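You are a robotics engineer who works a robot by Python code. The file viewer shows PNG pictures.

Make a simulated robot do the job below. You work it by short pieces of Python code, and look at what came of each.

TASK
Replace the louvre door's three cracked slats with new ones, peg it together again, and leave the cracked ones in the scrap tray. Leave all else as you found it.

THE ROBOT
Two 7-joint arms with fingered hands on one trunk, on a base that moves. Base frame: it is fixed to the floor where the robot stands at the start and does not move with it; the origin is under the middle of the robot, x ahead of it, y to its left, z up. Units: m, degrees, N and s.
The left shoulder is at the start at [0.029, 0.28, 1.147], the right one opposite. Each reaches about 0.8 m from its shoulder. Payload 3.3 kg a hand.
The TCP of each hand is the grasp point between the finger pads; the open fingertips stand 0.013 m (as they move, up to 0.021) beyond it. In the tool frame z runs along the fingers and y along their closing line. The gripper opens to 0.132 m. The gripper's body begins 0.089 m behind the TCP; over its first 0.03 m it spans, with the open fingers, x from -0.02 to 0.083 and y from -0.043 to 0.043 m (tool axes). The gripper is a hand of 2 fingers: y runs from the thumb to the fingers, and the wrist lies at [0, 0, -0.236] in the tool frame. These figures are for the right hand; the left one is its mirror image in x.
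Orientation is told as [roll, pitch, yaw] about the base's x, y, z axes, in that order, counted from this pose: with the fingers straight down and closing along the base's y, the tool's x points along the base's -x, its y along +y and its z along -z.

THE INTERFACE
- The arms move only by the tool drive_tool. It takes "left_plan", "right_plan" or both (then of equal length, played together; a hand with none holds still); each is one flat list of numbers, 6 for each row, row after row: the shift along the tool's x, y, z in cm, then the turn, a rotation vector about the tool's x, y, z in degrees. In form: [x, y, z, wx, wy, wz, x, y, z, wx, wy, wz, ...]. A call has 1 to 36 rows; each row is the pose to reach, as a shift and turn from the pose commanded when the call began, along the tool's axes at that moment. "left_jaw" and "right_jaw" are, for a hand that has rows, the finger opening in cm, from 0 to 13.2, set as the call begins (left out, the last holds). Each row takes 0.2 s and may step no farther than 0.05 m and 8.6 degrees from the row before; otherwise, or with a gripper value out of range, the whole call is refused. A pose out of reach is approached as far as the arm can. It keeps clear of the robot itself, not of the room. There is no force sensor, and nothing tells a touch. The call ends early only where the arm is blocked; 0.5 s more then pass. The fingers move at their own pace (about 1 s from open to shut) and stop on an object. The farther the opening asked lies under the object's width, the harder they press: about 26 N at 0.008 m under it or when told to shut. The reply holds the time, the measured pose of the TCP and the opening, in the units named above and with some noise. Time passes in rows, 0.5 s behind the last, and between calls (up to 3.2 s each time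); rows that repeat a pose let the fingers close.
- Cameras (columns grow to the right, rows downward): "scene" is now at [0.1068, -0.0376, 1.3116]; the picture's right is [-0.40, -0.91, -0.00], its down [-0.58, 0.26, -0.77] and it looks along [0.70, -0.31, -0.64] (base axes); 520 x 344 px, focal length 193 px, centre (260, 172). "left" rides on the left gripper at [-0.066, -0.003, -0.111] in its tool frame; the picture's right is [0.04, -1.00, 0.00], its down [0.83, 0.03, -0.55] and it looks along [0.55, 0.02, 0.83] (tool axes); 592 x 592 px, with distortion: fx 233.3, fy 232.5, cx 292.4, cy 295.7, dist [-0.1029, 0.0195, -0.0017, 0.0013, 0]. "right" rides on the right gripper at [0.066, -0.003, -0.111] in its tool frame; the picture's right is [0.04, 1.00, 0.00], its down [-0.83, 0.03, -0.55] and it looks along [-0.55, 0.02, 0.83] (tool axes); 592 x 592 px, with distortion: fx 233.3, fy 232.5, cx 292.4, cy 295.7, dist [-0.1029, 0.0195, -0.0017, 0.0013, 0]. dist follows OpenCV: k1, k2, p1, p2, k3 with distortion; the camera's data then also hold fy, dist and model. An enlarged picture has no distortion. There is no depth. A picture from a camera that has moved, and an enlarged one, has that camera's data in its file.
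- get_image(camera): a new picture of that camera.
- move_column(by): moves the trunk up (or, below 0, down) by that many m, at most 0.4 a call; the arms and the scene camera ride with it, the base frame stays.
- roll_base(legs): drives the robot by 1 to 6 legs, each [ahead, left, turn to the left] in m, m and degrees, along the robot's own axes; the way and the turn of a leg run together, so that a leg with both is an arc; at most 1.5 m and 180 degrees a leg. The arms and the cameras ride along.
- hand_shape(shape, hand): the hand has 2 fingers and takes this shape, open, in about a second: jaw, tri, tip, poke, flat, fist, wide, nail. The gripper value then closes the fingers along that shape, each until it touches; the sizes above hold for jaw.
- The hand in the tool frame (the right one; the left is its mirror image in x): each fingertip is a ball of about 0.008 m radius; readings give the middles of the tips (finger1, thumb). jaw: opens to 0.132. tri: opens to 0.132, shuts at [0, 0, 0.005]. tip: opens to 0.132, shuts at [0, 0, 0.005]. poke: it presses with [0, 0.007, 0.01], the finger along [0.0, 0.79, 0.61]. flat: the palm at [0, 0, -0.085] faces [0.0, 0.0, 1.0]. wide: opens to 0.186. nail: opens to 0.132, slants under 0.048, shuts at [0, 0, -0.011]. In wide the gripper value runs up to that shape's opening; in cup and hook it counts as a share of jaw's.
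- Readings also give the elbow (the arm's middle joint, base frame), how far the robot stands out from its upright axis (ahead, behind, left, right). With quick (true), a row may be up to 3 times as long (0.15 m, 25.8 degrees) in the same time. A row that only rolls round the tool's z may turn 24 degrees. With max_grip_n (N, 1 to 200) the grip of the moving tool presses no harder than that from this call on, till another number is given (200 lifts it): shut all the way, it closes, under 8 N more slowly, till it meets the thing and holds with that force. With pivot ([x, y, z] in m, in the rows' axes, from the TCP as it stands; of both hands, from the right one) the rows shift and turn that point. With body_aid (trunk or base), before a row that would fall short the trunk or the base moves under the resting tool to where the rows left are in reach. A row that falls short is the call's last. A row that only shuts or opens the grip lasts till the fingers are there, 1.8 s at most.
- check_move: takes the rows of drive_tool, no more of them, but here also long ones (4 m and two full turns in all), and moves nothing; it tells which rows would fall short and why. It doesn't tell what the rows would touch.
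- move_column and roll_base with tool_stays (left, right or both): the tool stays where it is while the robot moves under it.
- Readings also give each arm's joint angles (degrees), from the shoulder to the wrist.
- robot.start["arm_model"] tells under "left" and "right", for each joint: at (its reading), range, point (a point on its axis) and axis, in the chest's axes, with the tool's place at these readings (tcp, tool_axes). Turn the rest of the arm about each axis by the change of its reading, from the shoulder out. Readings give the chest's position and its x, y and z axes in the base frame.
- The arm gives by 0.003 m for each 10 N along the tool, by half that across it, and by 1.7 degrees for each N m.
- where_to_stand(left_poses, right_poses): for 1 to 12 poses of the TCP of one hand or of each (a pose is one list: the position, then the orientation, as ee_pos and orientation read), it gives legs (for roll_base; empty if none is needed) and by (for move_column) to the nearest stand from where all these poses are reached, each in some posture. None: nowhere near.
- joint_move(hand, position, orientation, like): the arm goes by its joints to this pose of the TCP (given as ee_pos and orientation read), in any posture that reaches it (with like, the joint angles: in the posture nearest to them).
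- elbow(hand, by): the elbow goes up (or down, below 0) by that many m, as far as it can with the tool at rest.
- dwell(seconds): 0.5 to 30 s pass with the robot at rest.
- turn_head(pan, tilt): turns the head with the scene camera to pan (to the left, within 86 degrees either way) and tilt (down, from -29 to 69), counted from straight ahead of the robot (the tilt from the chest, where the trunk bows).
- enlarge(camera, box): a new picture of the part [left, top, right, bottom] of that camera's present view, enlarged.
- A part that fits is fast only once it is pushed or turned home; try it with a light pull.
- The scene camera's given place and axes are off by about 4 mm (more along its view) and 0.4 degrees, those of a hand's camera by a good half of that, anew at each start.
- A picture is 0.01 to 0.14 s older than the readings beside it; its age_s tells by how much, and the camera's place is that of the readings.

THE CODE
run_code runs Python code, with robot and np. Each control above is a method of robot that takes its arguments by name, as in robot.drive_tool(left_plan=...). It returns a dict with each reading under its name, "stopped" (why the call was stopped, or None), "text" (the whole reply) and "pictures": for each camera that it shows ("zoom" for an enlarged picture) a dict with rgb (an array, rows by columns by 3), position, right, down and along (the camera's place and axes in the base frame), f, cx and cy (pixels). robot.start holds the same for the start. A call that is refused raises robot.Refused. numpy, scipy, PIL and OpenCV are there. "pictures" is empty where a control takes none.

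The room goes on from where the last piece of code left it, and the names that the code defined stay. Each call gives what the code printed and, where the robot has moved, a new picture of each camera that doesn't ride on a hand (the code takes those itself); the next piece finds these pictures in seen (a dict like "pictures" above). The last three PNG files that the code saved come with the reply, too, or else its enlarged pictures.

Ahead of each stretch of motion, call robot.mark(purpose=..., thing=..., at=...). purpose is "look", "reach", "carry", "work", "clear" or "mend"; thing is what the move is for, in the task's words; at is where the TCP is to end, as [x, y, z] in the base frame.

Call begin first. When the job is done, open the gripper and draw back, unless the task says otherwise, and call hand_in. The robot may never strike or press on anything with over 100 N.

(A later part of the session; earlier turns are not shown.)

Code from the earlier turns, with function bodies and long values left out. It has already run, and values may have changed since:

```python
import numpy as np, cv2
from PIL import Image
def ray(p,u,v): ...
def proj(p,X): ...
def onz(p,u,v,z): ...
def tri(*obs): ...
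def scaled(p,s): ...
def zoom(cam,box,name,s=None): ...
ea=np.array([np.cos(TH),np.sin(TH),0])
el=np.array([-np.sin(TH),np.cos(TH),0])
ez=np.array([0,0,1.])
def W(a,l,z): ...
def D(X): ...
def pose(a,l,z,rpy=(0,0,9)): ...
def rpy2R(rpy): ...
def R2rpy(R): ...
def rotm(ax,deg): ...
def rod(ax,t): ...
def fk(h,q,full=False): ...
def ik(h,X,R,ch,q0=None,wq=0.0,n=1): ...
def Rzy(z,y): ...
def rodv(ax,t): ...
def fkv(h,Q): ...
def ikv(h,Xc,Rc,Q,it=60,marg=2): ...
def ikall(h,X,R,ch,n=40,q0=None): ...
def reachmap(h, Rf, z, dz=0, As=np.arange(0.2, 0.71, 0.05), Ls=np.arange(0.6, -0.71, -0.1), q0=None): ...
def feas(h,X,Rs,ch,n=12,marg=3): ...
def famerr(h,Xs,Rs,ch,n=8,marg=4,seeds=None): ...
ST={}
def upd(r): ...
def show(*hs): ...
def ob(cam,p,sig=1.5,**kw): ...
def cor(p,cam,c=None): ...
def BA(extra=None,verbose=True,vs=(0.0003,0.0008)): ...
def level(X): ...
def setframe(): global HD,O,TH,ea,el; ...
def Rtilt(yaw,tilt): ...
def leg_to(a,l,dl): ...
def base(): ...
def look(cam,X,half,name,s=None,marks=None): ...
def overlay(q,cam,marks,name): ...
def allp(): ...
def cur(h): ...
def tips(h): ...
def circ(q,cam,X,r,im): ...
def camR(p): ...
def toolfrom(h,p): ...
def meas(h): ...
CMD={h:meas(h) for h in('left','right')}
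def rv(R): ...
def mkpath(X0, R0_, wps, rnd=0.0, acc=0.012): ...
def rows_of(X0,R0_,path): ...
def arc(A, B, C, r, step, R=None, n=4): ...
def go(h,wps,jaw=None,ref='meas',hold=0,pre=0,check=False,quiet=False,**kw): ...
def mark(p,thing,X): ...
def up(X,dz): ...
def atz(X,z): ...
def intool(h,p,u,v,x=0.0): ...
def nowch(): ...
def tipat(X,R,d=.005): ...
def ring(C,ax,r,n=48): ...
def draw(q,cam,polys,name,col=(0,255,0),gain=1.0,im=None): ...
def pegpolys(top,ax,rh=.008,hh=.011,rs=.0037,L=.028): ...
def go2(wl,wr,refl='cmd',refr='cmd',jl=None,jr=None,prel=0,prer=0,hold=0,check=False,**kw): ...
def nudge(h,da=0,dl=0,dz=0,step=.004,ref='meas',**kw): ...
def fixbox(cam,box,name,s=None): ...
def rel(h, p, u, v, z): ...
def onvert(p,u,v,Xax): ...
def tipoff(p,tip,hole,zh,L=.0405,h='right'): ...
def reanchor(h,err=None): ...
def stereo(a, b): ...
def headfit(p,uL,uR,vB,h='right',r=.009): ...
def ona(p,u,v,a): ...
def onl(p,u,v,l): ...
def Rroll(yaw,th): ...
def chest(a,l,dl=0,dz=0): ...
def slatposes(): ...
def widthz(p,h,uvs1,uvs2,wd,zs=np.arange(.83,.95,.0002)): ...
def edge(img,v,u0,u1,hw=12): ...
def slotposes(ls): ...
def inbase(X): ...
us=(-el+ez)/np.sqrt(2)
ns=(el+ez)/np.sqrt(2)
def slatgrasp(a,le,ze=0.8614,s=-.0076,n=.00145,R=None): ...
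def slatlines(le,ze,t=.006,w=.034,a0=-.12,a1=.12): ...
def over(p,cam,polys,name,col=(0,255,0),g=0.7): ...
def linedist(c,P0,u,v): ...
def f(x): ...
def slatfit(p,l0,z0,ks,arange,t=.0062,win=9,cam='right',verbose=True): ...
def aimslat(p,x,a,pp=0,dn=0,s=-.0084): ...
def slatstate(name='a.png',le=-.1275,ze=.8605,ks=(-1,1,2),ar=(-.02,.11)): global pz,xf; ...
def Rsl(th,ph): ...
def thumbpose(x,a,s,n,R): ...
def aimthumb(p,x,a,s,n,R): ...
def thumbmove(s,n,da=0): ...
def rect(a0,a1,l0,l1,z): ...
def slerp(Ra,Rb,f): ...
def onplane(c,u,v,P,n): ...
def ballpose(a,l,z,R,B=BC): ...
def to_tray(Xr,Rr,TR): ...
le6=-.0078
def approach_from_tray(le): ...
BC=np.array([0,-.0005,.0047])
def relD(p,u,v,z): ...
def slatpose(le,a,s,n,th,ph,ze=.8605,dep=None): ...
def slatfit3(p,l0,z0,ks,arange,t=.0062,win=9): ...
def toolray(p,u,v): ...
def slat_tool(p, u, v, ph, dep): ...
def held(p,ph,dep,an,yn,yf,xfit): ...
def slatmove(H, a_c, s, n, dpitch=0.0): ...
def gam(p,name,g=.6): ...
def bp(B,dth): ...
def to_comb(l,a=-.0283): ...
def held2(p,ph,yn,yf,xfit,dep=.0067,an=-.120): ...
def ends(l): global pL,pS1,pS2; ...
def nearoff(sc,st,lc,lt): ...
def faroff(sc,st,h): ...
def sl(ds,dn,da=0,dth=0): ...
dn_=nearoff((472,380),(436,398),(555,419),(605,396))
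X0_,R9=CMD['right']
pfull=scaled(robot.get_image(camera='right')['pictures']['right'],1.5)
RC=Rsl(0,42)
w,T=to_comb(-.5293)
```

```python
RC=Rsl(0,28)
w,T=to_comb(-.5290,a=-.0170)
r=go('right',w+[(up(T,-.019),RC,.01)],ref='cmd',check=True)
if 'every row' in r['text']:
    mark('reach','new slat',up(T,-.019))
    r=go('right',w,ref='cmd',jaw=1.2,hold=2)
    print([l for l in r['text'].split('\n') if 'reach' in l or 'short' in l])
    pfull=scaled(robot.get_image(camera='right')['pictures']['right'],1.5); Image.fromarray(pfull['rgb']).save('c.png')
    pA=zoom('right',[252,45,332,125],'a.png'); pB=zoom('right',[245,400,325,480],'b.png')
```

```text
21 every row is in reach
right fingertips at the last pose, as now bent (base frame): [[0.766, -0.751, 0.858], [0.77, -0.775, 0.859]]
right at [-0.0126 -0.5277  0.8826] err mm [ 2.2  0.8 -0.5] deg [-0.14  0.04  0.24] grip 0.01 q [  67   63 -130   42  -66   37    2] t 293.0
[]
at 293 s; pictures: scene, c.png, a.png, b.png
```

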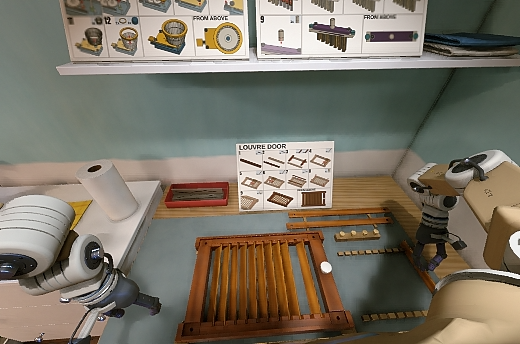

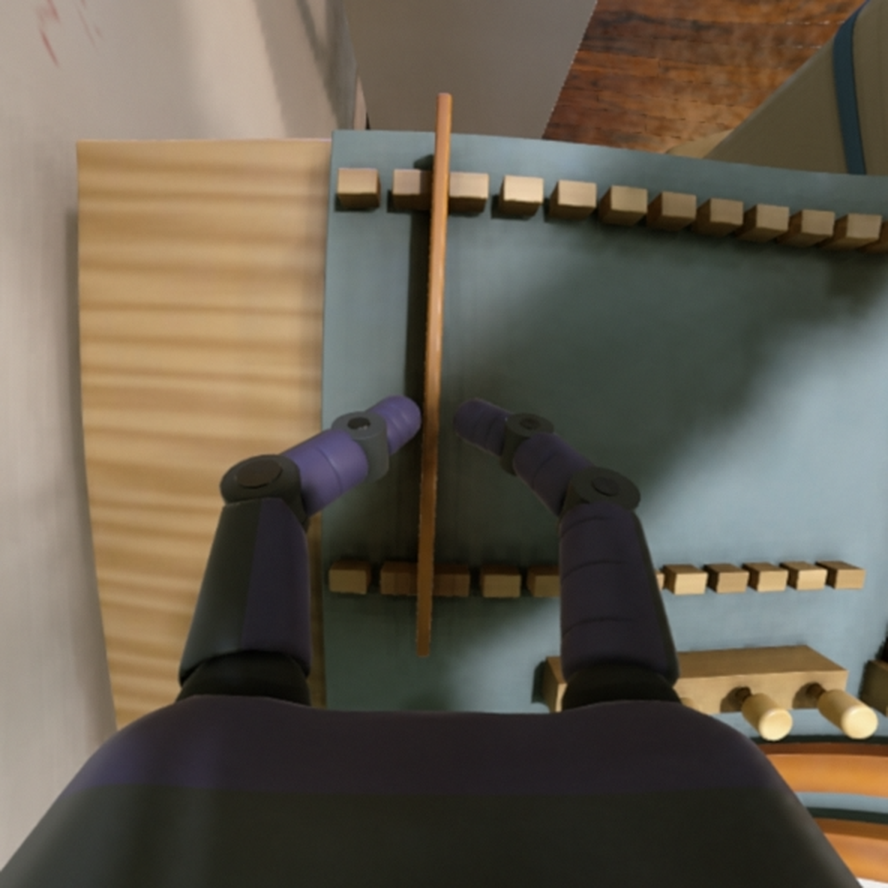

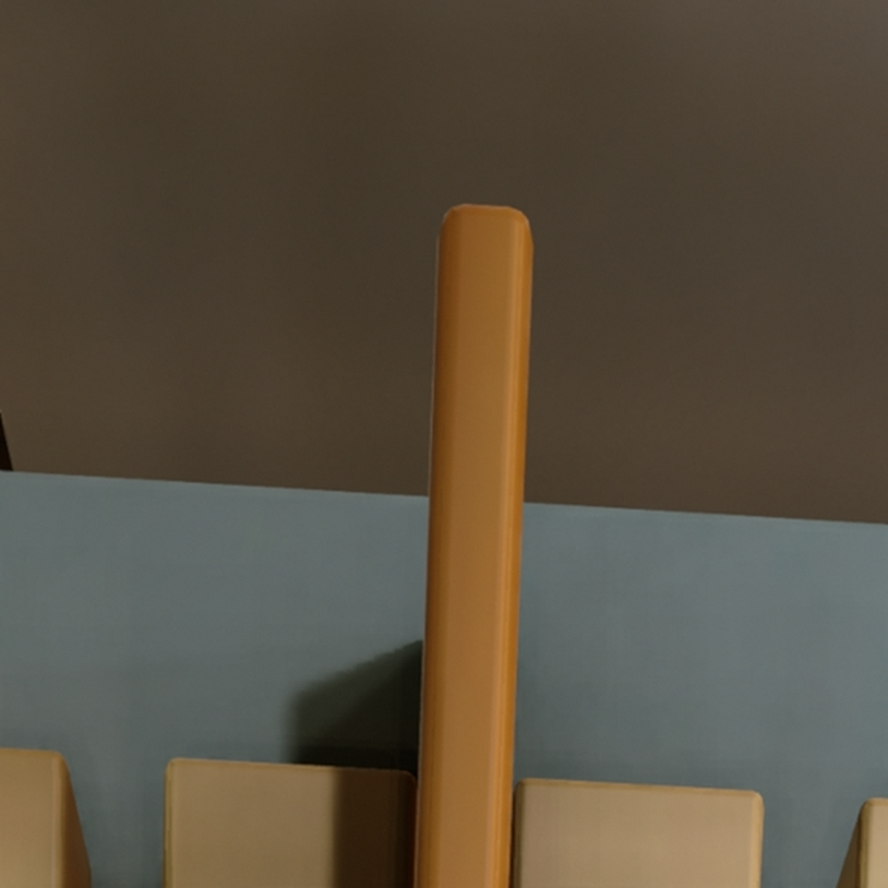

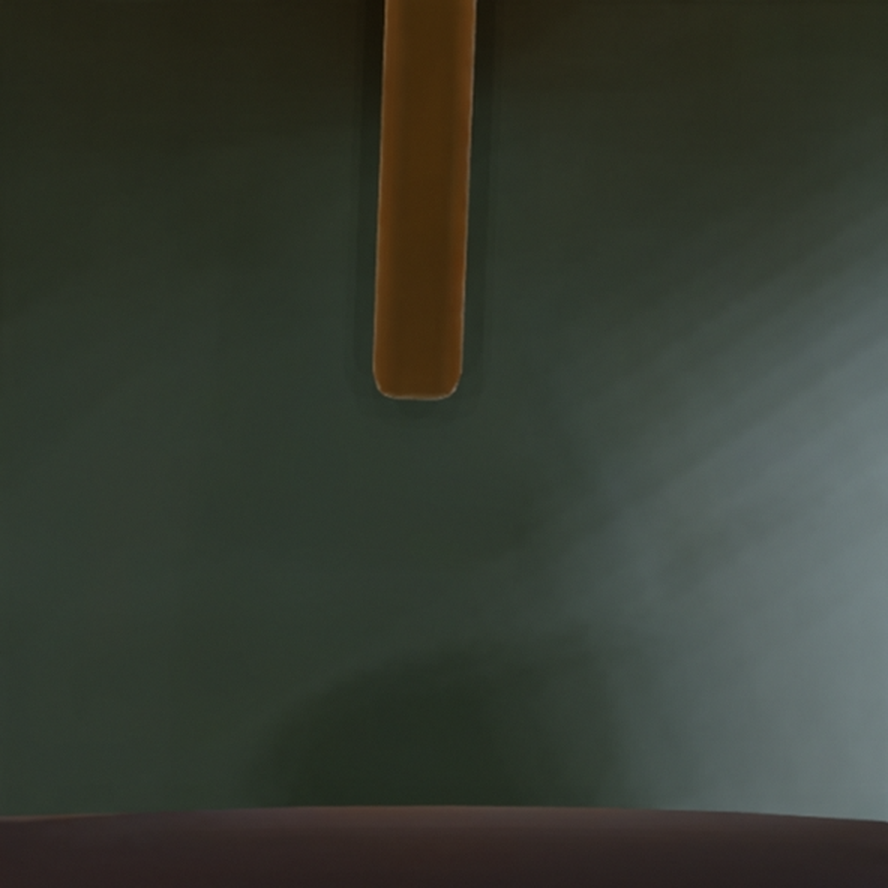

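```python
print(D(np.array(ST['right_elbow'])))
best=None
for z in np.arange(.863,.871,.0002):
    a=relD(pA,486,205,z); b=relD(pB,416,400,z)
    if best is None or abs(b[0]-a[0]-239.8)<best[0]: best=(abs(b[0]-a[0]-239.8),a,b)
_,a,b=best; print(a,b)
m=(a+b)/2
Xr,_=CMD['right']
GC=Xr+1e-3*((m[0]+11)*ea+m[1]*el+(m[2]-6.7)*ez)
r=go('right',[(GC,RC,.008)],ref='cmd')
r=go('right',[],jaw=0,ref='cmd',hold=1,max_grip_n=12)
print(ST['right_fingertips'])
pA=zoom('right',[252,20,332,100],'a.png'); pB=zoom('right',[245,410,325,490],'b.png')
```

```text
[-0.0221 -0.4204  1.269 ]
[-131.9004   -1.37    -12.0961] [107.8052  -0.9951 -12.0961]
right at [-0.0163 -0.5295  0.8656] err mm [-0.5  0.2  1.3] deg [-0.17  0.14  0.34] grip 0.01 q [  62   60 -131   37  -62   41    3] t 294.7
right at [-0.0162 -0.5295  0.8656] err mm [-0.3  0.2  1.3] deg [-0.14  0.12  0.29] grip 0.0001 q [  62   60 -131   37  -62   41    3] t 295.6
[[0.0005, 0.0087, 0.0048], [-0.0001, -0.008, 0.0048]]
at 296 s; pictures: scene, a.png, b.png
```

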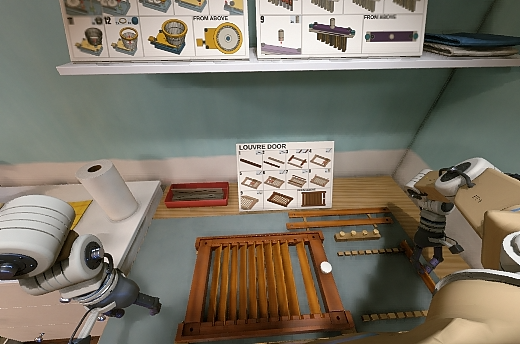

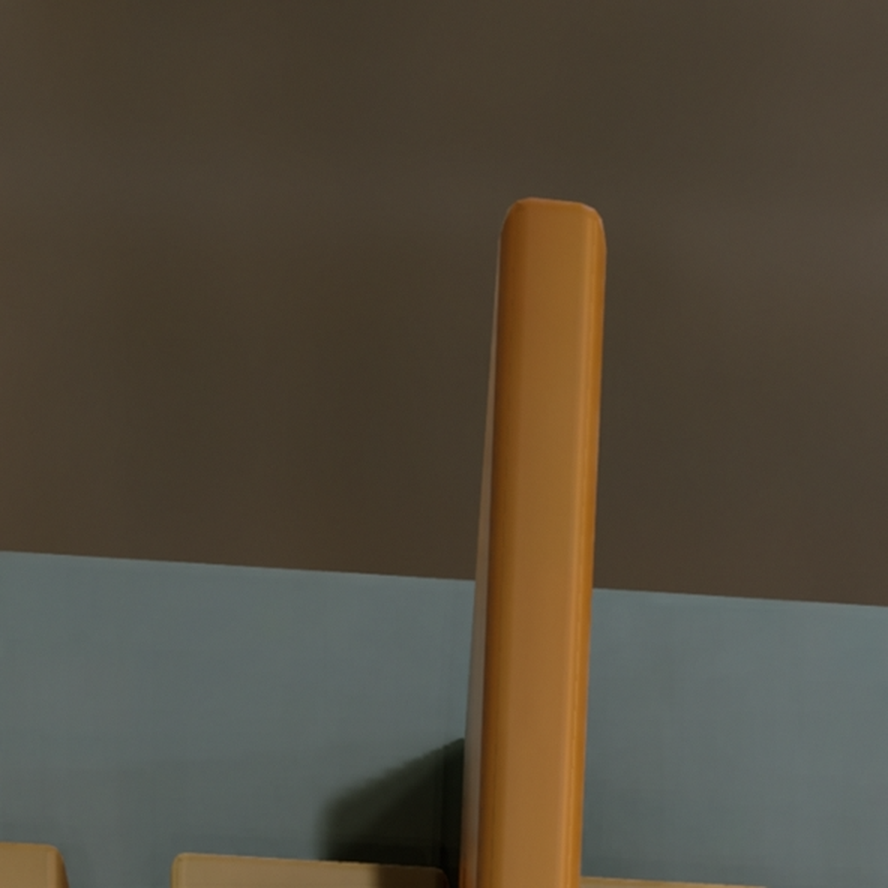

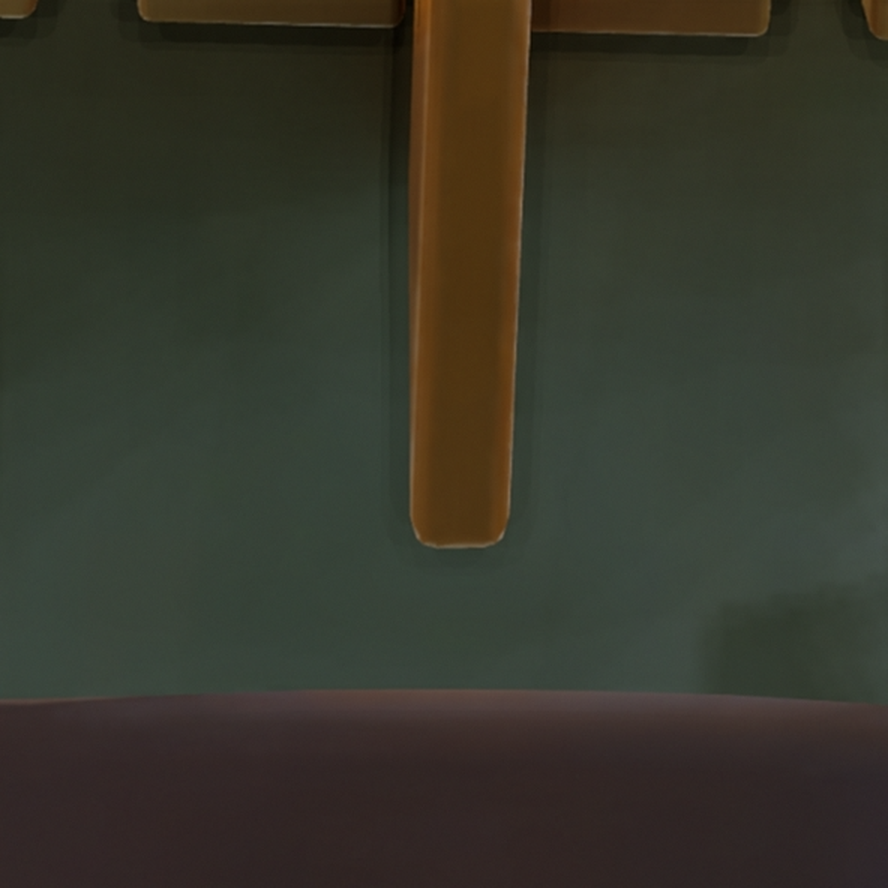

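```python
for dep in (.004,.005,.006,.007):
    a=slat_tool(pA,554,199,28,dep); b=slat_tool(pB,462,548,28,dep); print(dep,a.round(1),b.round(1),round(b[0]-a[0],1))
pz=zoom('right',[252,240,332,320],'c.png'); gam(pz,'c.png',.5)
```

```text
0.004 [-131.6    1.9] [112.2   1.4] 243.8
0.005 [-130.6    1.9] [111.3   1.4] 241.8
0.006 [-129.5    1.9] [110.4   1.4] 239.9
0.007 [-128.5    1.8] [109.4   1.4] 238.0
at 296 s; pictures: c.png
```

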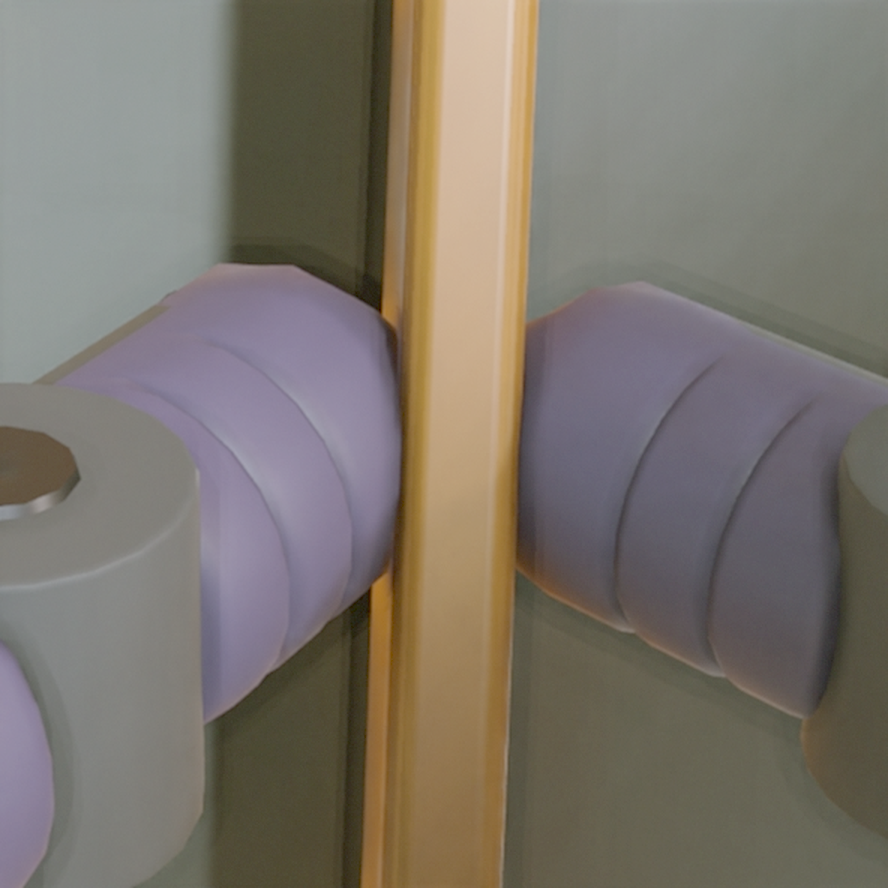

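```python
le2=-.1277
PI2,RI=slatpose(le2,.0111,.0135,.0035,30,28,ze=.8600,dep=.004)
PI2=PI2+.0005*ez+.001*el
w=[(up(GC,.018),RC,.008),(up(GC,.06),RC,.025),(up(GC,.08)+.03*el+.004*ea,slerp(RC,RI,.1),.03),(PI2+.047*ez-.025*el,RI,.045),(PI2+.025*ez-.004*el,RI,.02),(PI2,RI,.01)]
r=go('right',w,ref='cmd',check=True)
if 'every row' in r['text']:
    mark('carry','new slat',PI2-.022*us)
    r=go('right',w,ref='cmd',hold=2)
    pA2=zoom('right',[252,20,332,100],'a.png'); pB2=zoom('right',[245,410,325,490],'y.png')
    Image.fromarray(np.hstack([pA2['rgb'],pB2['rgb']])).save('a.png')
    ends(le2-.005)
```

```text
19 every row is in reach
right fingertips at the last pose, as now bent (base frame): [[0.742, -0.373, 0.9], [0.744, -0.388, 0.891]]
right at [ 0.0128 -0.1507  0.8992] err mm [-0.6 -1.3 -1.4] deg [-0.02 -0.06  0.01] grip 0.0 q [  69   55 -105   83  -54   32   41] t 300.6
at 301 s; pictures: scene, a.png, b.png, c.png
```

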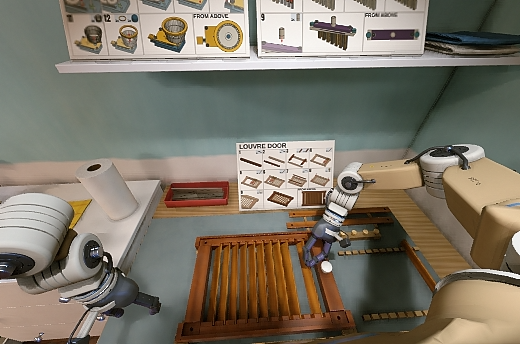

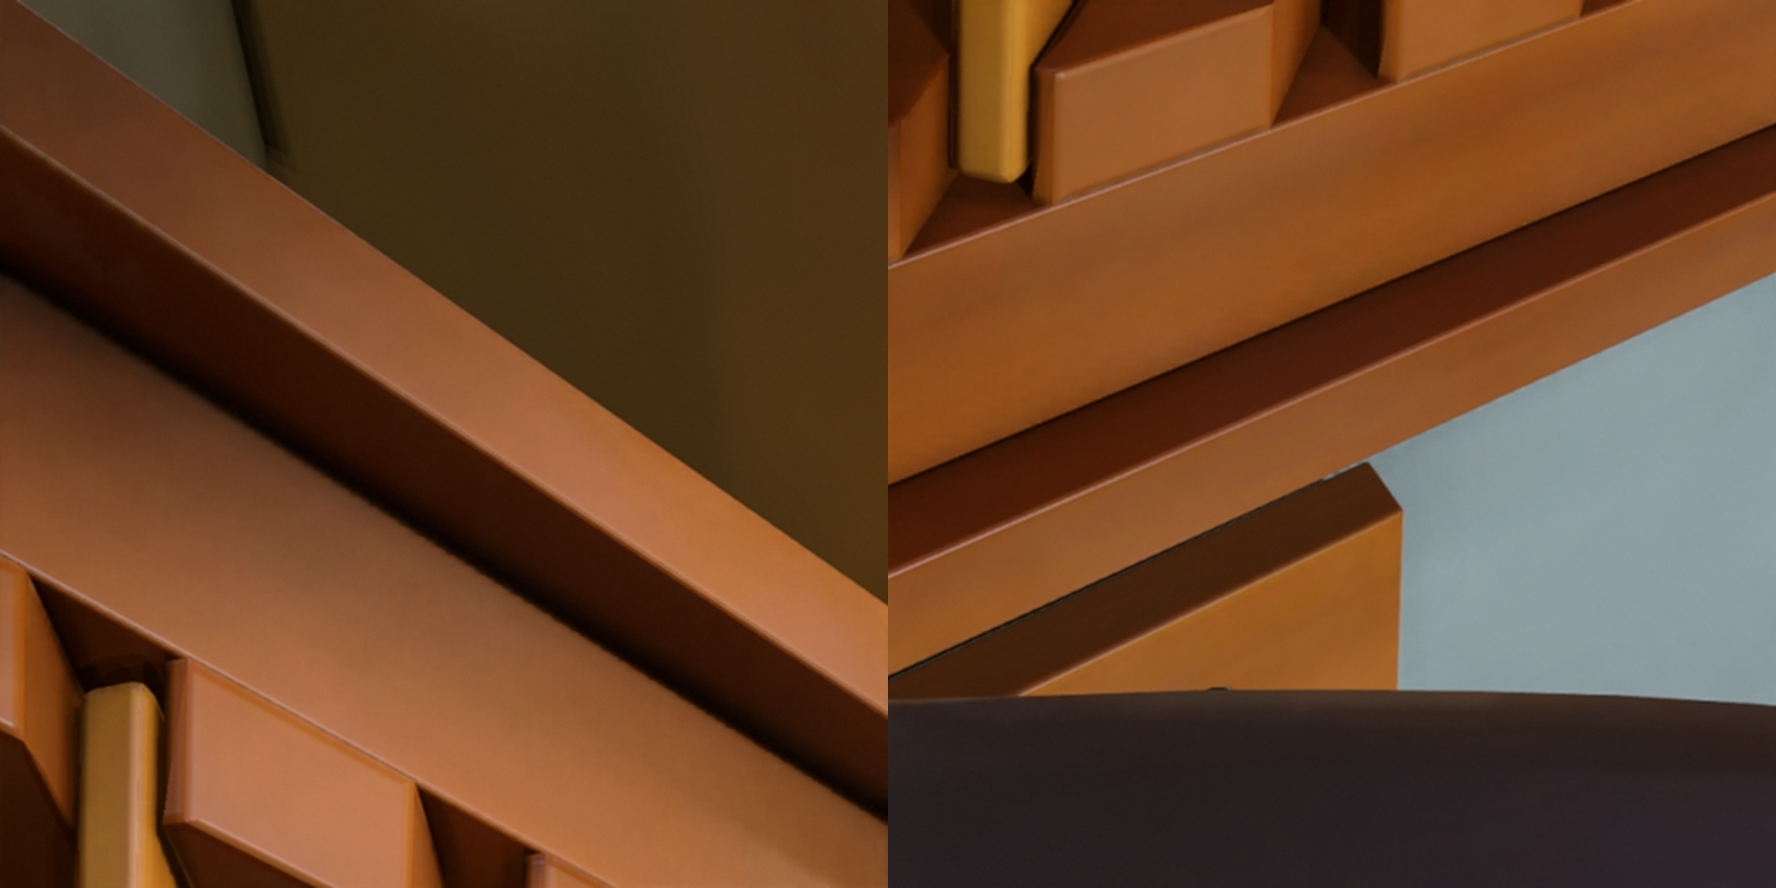

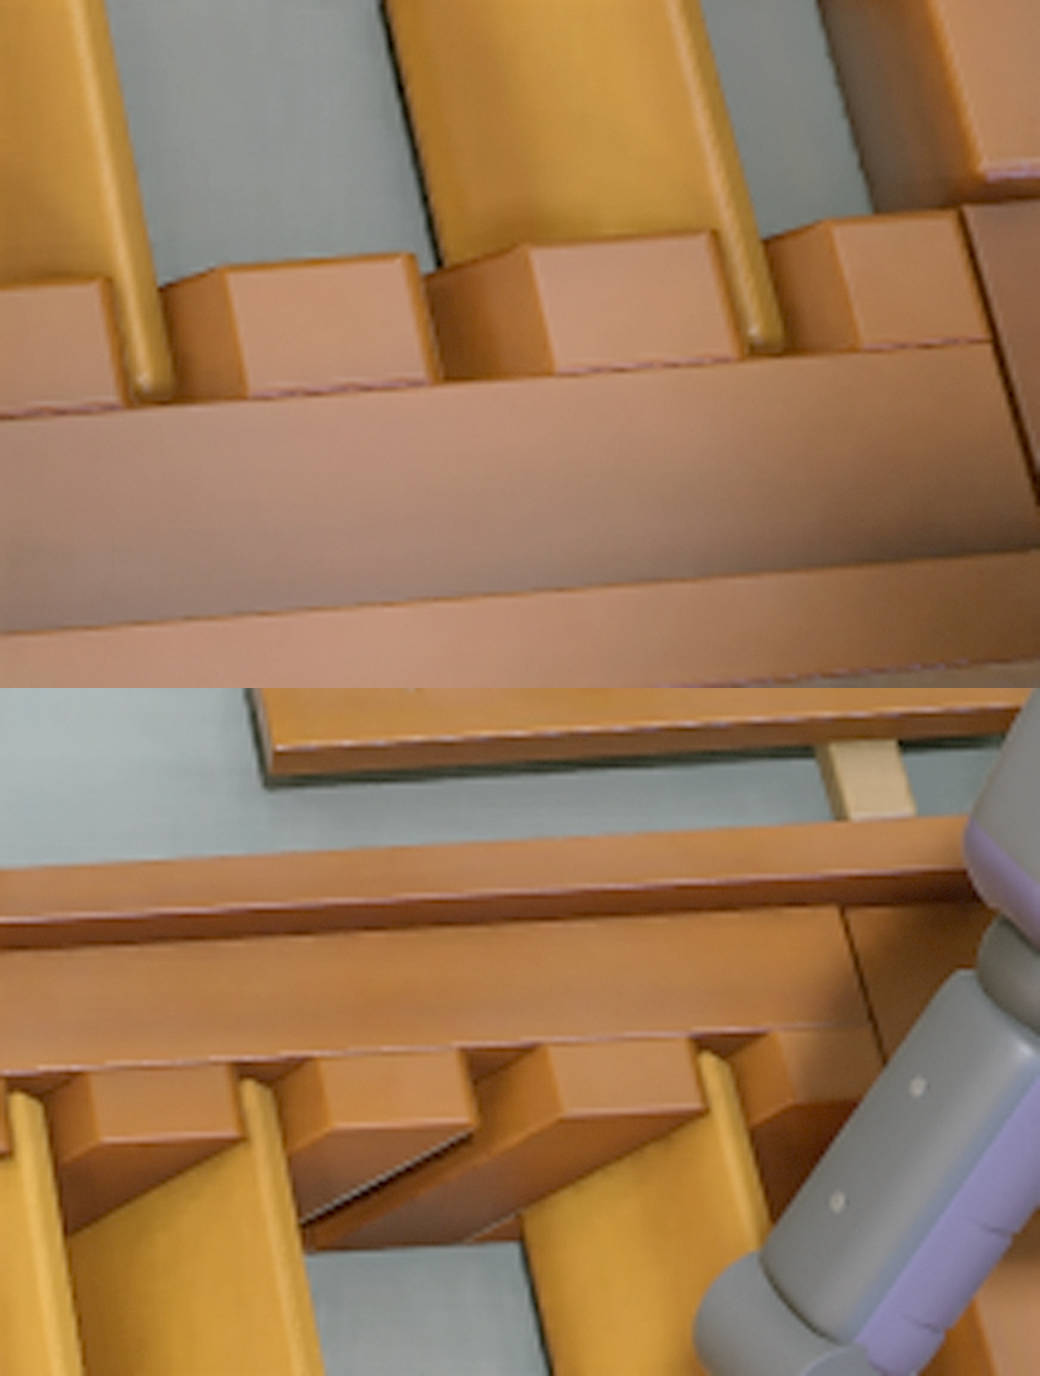

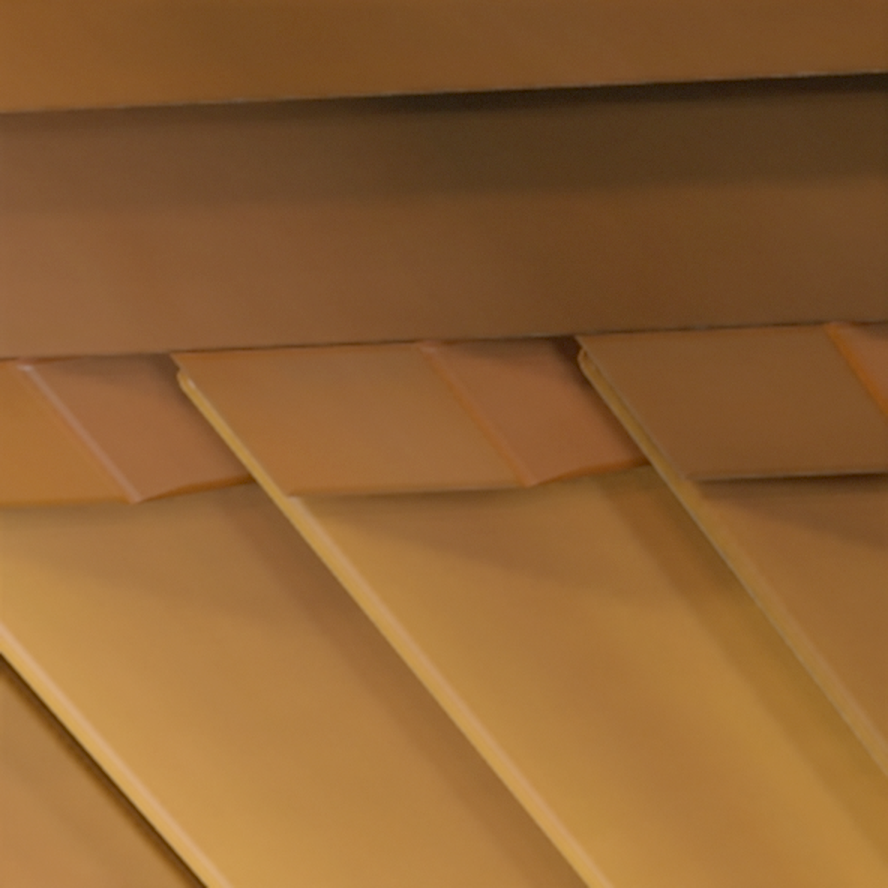

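```python
p2=look('scene',W(0,-.5,.85),50,'b.png')
pfull=scaled(robot.get_image(camera='right')['pictures']['right'],1.5); Image.fromarray(pfull['rgb']).save('a.png')
p3=look('left',W(-.03,-.53,.85),40,'c.png')
```

```text
at 301 s; pictures: b.png, a.png, c.png
```

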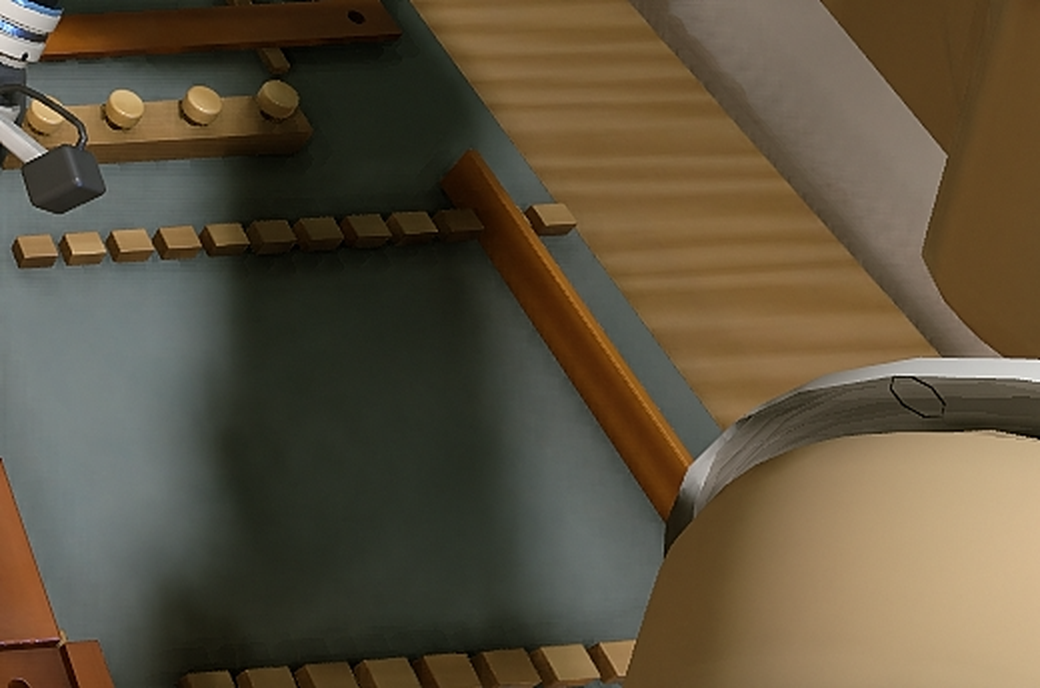

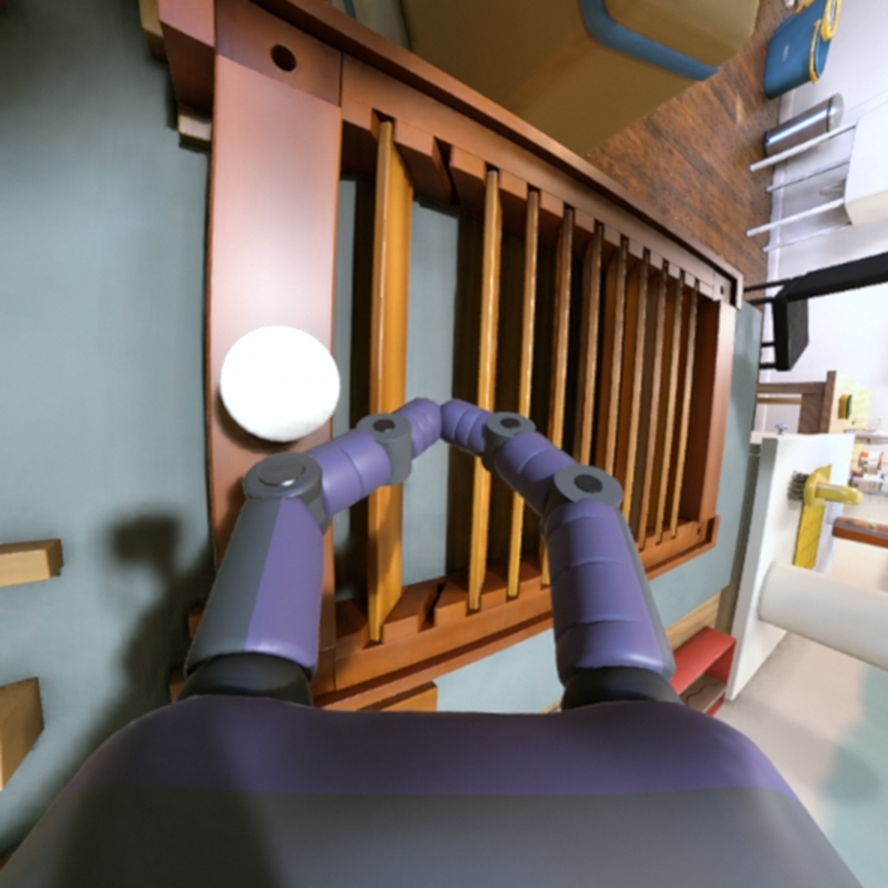

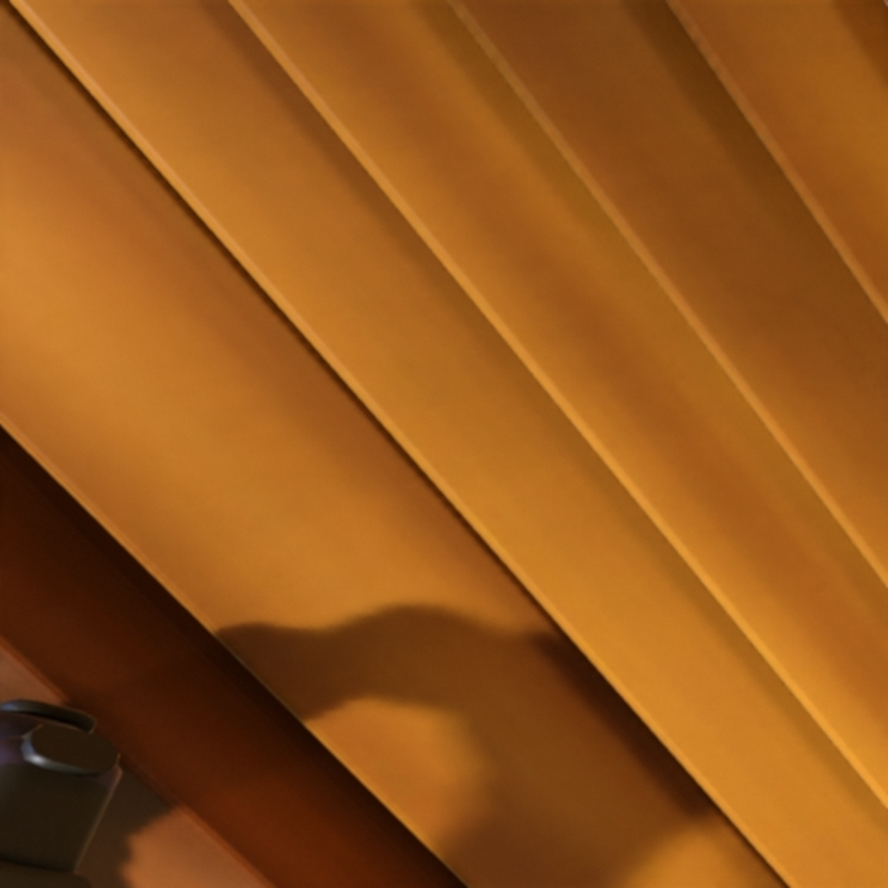

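```python
Xr,Rr=CMD['right']; T=ballpose(-.0180,-.5300,.879,RC,BC)
A=Xr+.042*ez-.008*el; B=up(T,.052)
w=[(Xr+.02*ez,Rr,.02),(A,Rr,.03),(A+(B-A)*.8,RC,.045)]+arc(A,B,T,.035,.025,RC)[1:]+[(T,RC,.012)]
r=go('right',w+[(up(T,-.022),RC,.01)],ref='cmd',check=True)
if 'every row' in r['text']:
    mark('mend','new slat',up(T,-.021))
    r=go('right',w,ref='cmd',jaw=1.2,hold=2,max_grip_n=200)
    print([l for l in r['text'].split('\n') if 'reach' in l or 'short' in l])
    pfull=scaled(robot.get_image(camera='right')['pictures']['right'],1.5); Image.fromarray(pfull['rgb']).save('c.png')
    pA=zoom('right',[252,45,332,125],'a.png'); pB=zoom('right',[245,400,325,480],'b.png')
```

```text
19 every row is in reach
right fingertips at the last pose, as now bent (base frame): [[0.767, -0.757, 0.856], [0.768, -0.768, 0.856]]
right at [-0.0159 -0.5299  0.8825] err mm [-0.1 -0.4 -0.7] deg [-0.04 -0.06  0.15] grip 0.0126 q [  65   63 -127   40  -68   36    0] t 305.1
[]
at 305 s; pictures: scene, c.png, a.png, b.png
```

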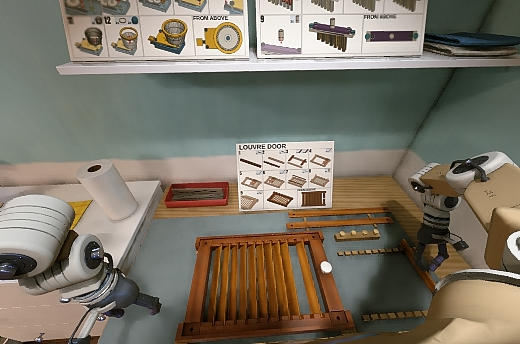

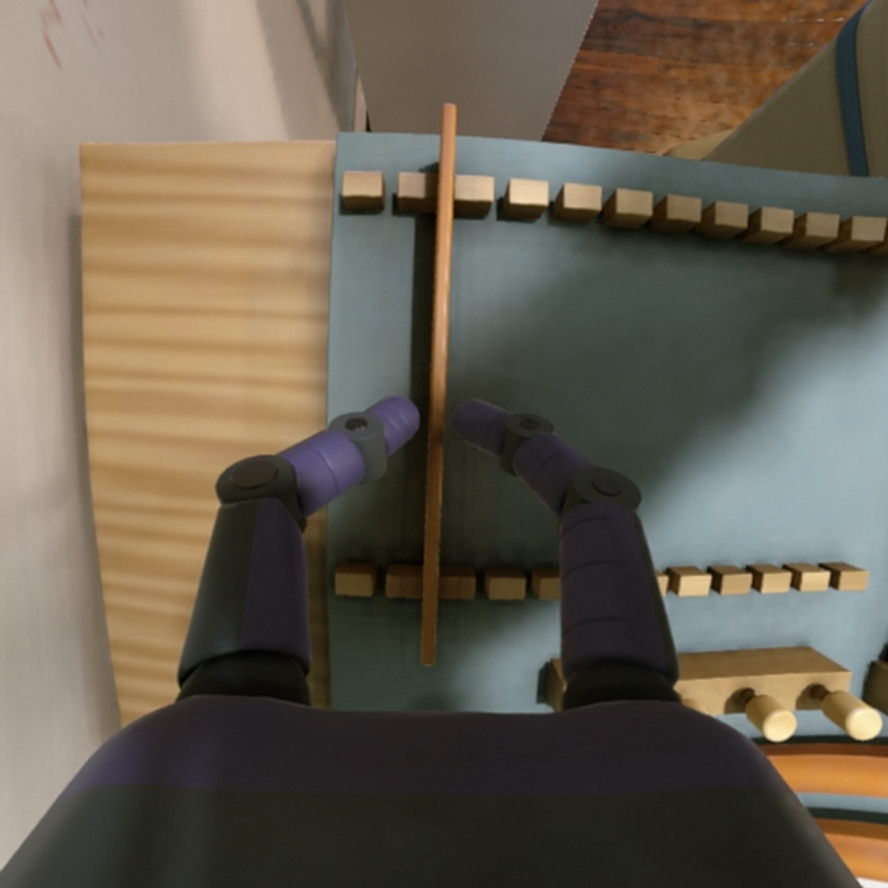

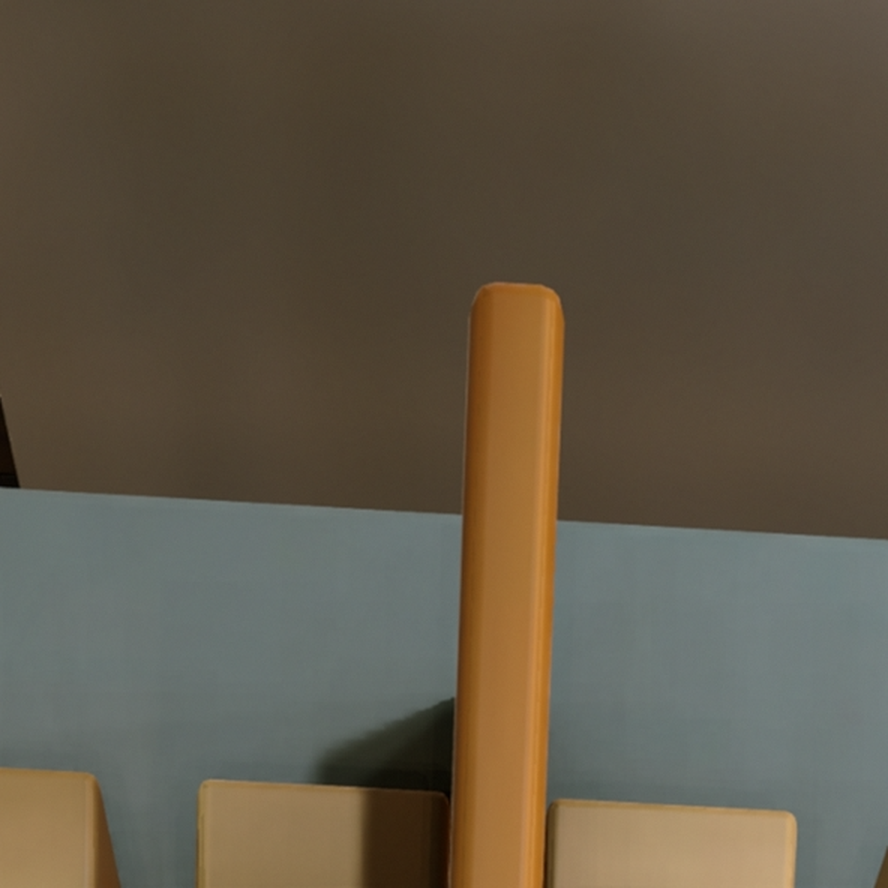

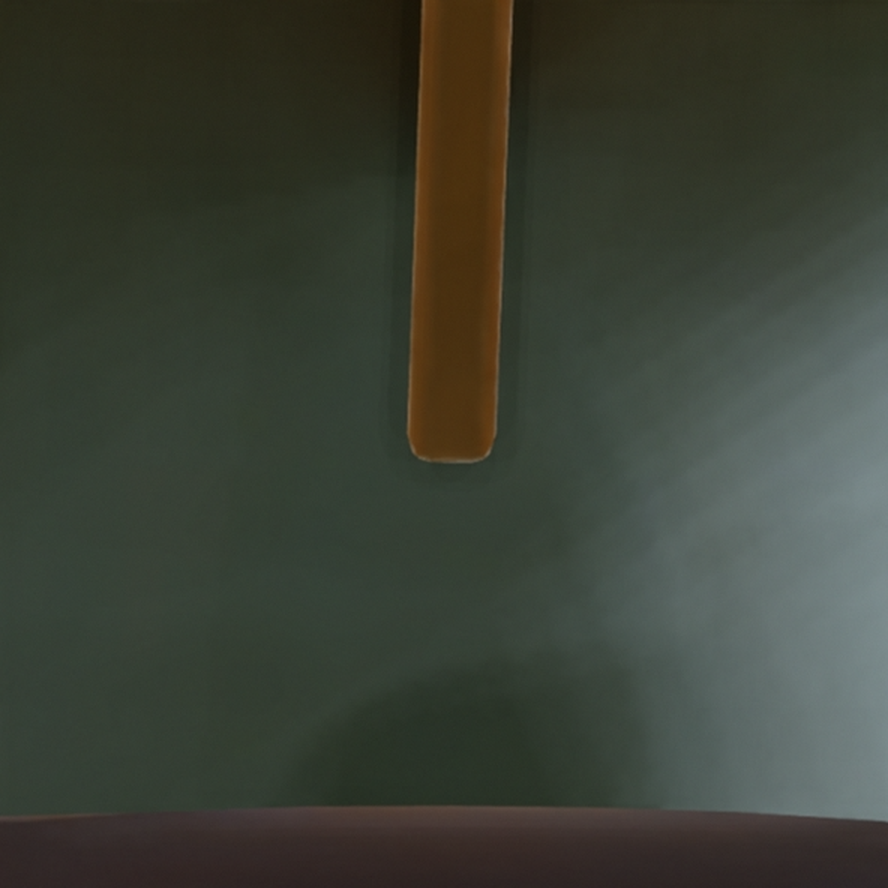

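```python
def slatrel(ua,ub):
    best=None
    for z in np.arange(.860,.874,.0001):
        a=relD(pA,*ua,z); b=relD(pB,*ub,z)
        if best is None or abs(b[0]-a[0]-239.8)<best[0]: best=(abs(b[0]-a[0]-239.8),a,b)
    print(best[1].round(1),best[2].round(1)); return (best[1]+best[2])/2
m=slatrel((517,283),(451,463))
Xr,_=CMD['right']
GC=Xr+1e-3*((m[0]+10.5)*ea+(m[1]-.4)*el+(m[2]-9.7)*ez)
r=go('right',[(GC,RC,.008)],ref='cmd')
pA=zoom('right',[252,20,332,100],'a.png'); pB=zoom('right',[245,410,325,490],'b.png')
pz=zoom('right',[252,240,332,320],'c.png'); gam(pz,'c.png',.5)
```

```text
[-127.3    1.   -12. ] [112.5   1.4 -12. ]
right at [-0.0101 -0.5277  0.86  ] err mm [ 2.6  1.  -1.4] deg [-0.02  0.1   0.1 ] grip 0.0126 q [  59   57 -131   32  -63   44    2] t 306.4
at 306 s; pictures: scene, a.png, b.png, c.png
```

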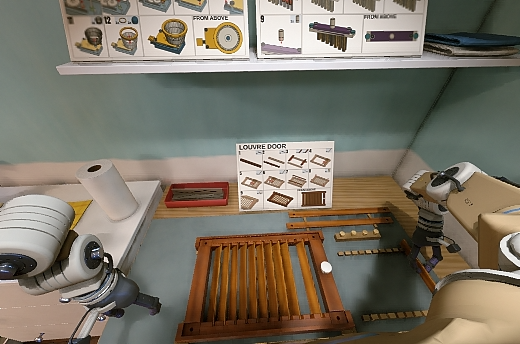

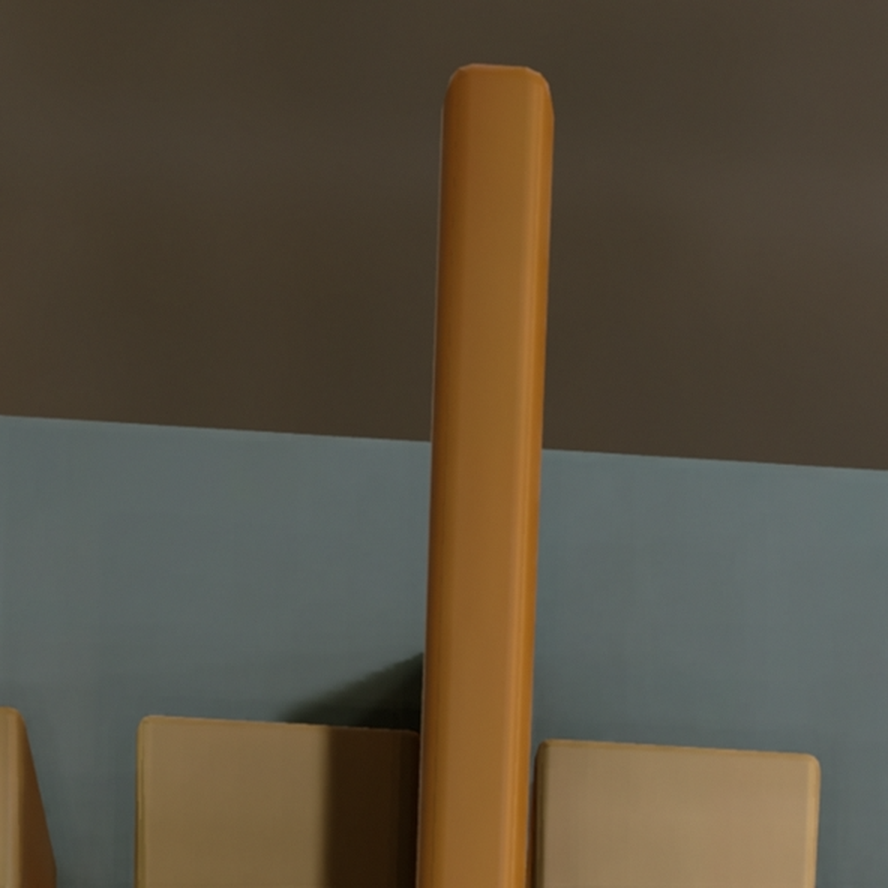

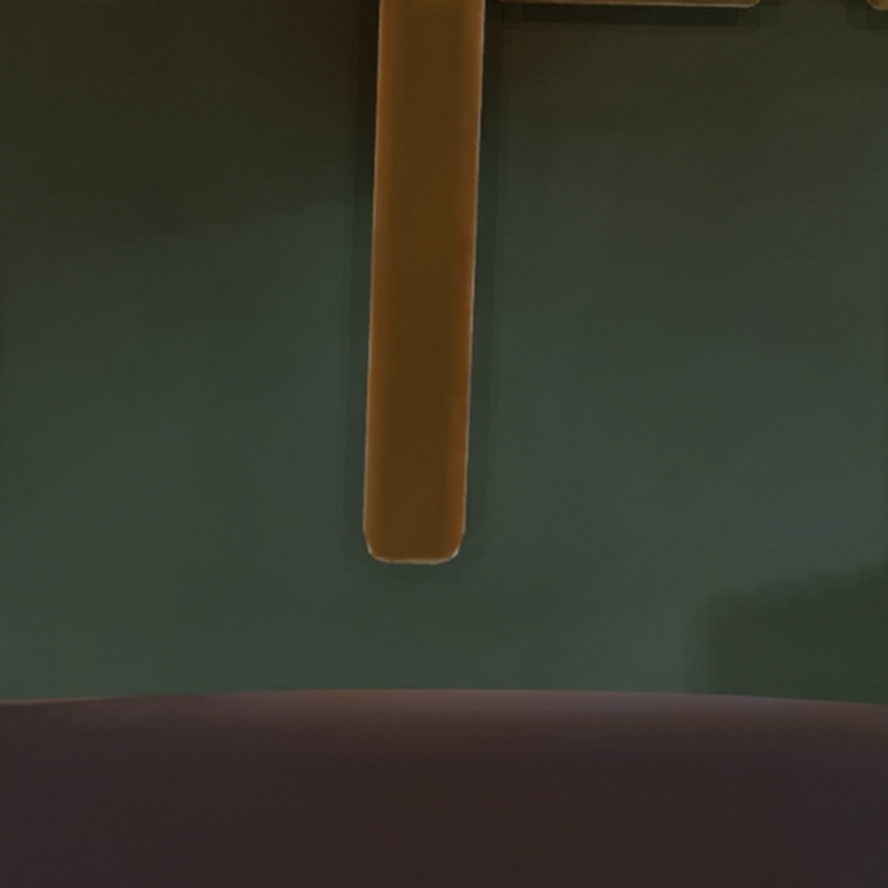

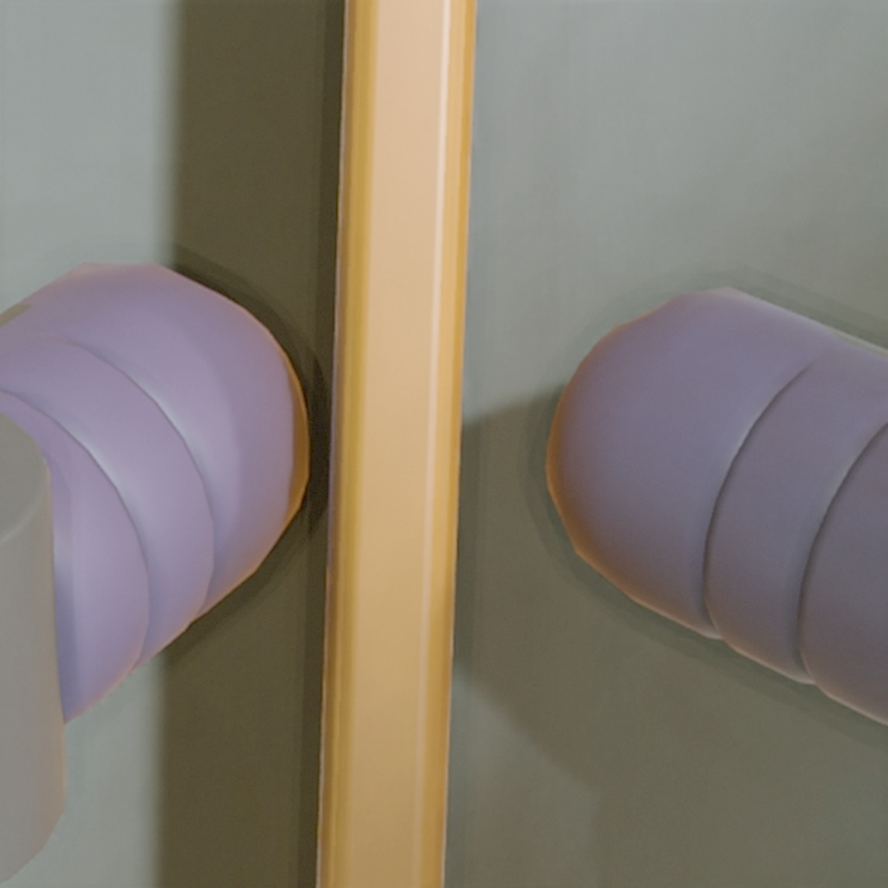

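```python
GC=GC-.0014*el
r=go('right',[(GC,RC,.003)],ref='cmd')
r=go('right',[],jaw=0,ref='cmd',hold=1,max_grip_n=12)
print(ST['right_fingertips'])
pA0=zoom('right',[252,10,332,90],'x.png')
r=go('right',[(up(GC,.022),RC,.006)],ref='cmd')
pA=zoom('right',[252,10,332,90],'a.png'); pB=zoom('right',[245,410,325,490],'b.png')
Image.fromarray(np.hstack([pA0['rgb'],pA['rgb']])).save('a.png')
pz=zoom('right',[252,240,332,320],'c.png'); gam(pz,'c.png',.5)
```

```text
right at [-0.0111 -0.5297  0.8603] err mm [ 1.6  0.4 -1.2] deg [-0.03 -0.03  0.1 ] grip 0.0126 q [  59   57 -132   31  -62   45    2] t 306.9
right at [-0.0112 -0.5297  0.8602] err mm [ 1.5  0.4 -1.3] deg [-0.04 -0.03  0.09] grip 0.0031 q [  59   57 -132   31  -62   45    2] t 308.0
[[0.0, 0.0094, 0.0055], [-0.0001, -0.009, 0.0037]]
right at [-0.0132 -0.5309  0.8813] err mm [-0.5 -0.8 -2.2] deg [-0.08 -0.11  0.05] grip 0.0026 q [  64   62 -127   39  -68   37   -1] t 309.5
at 309 s; pictures: scene, b.png, a.png, c.png
```

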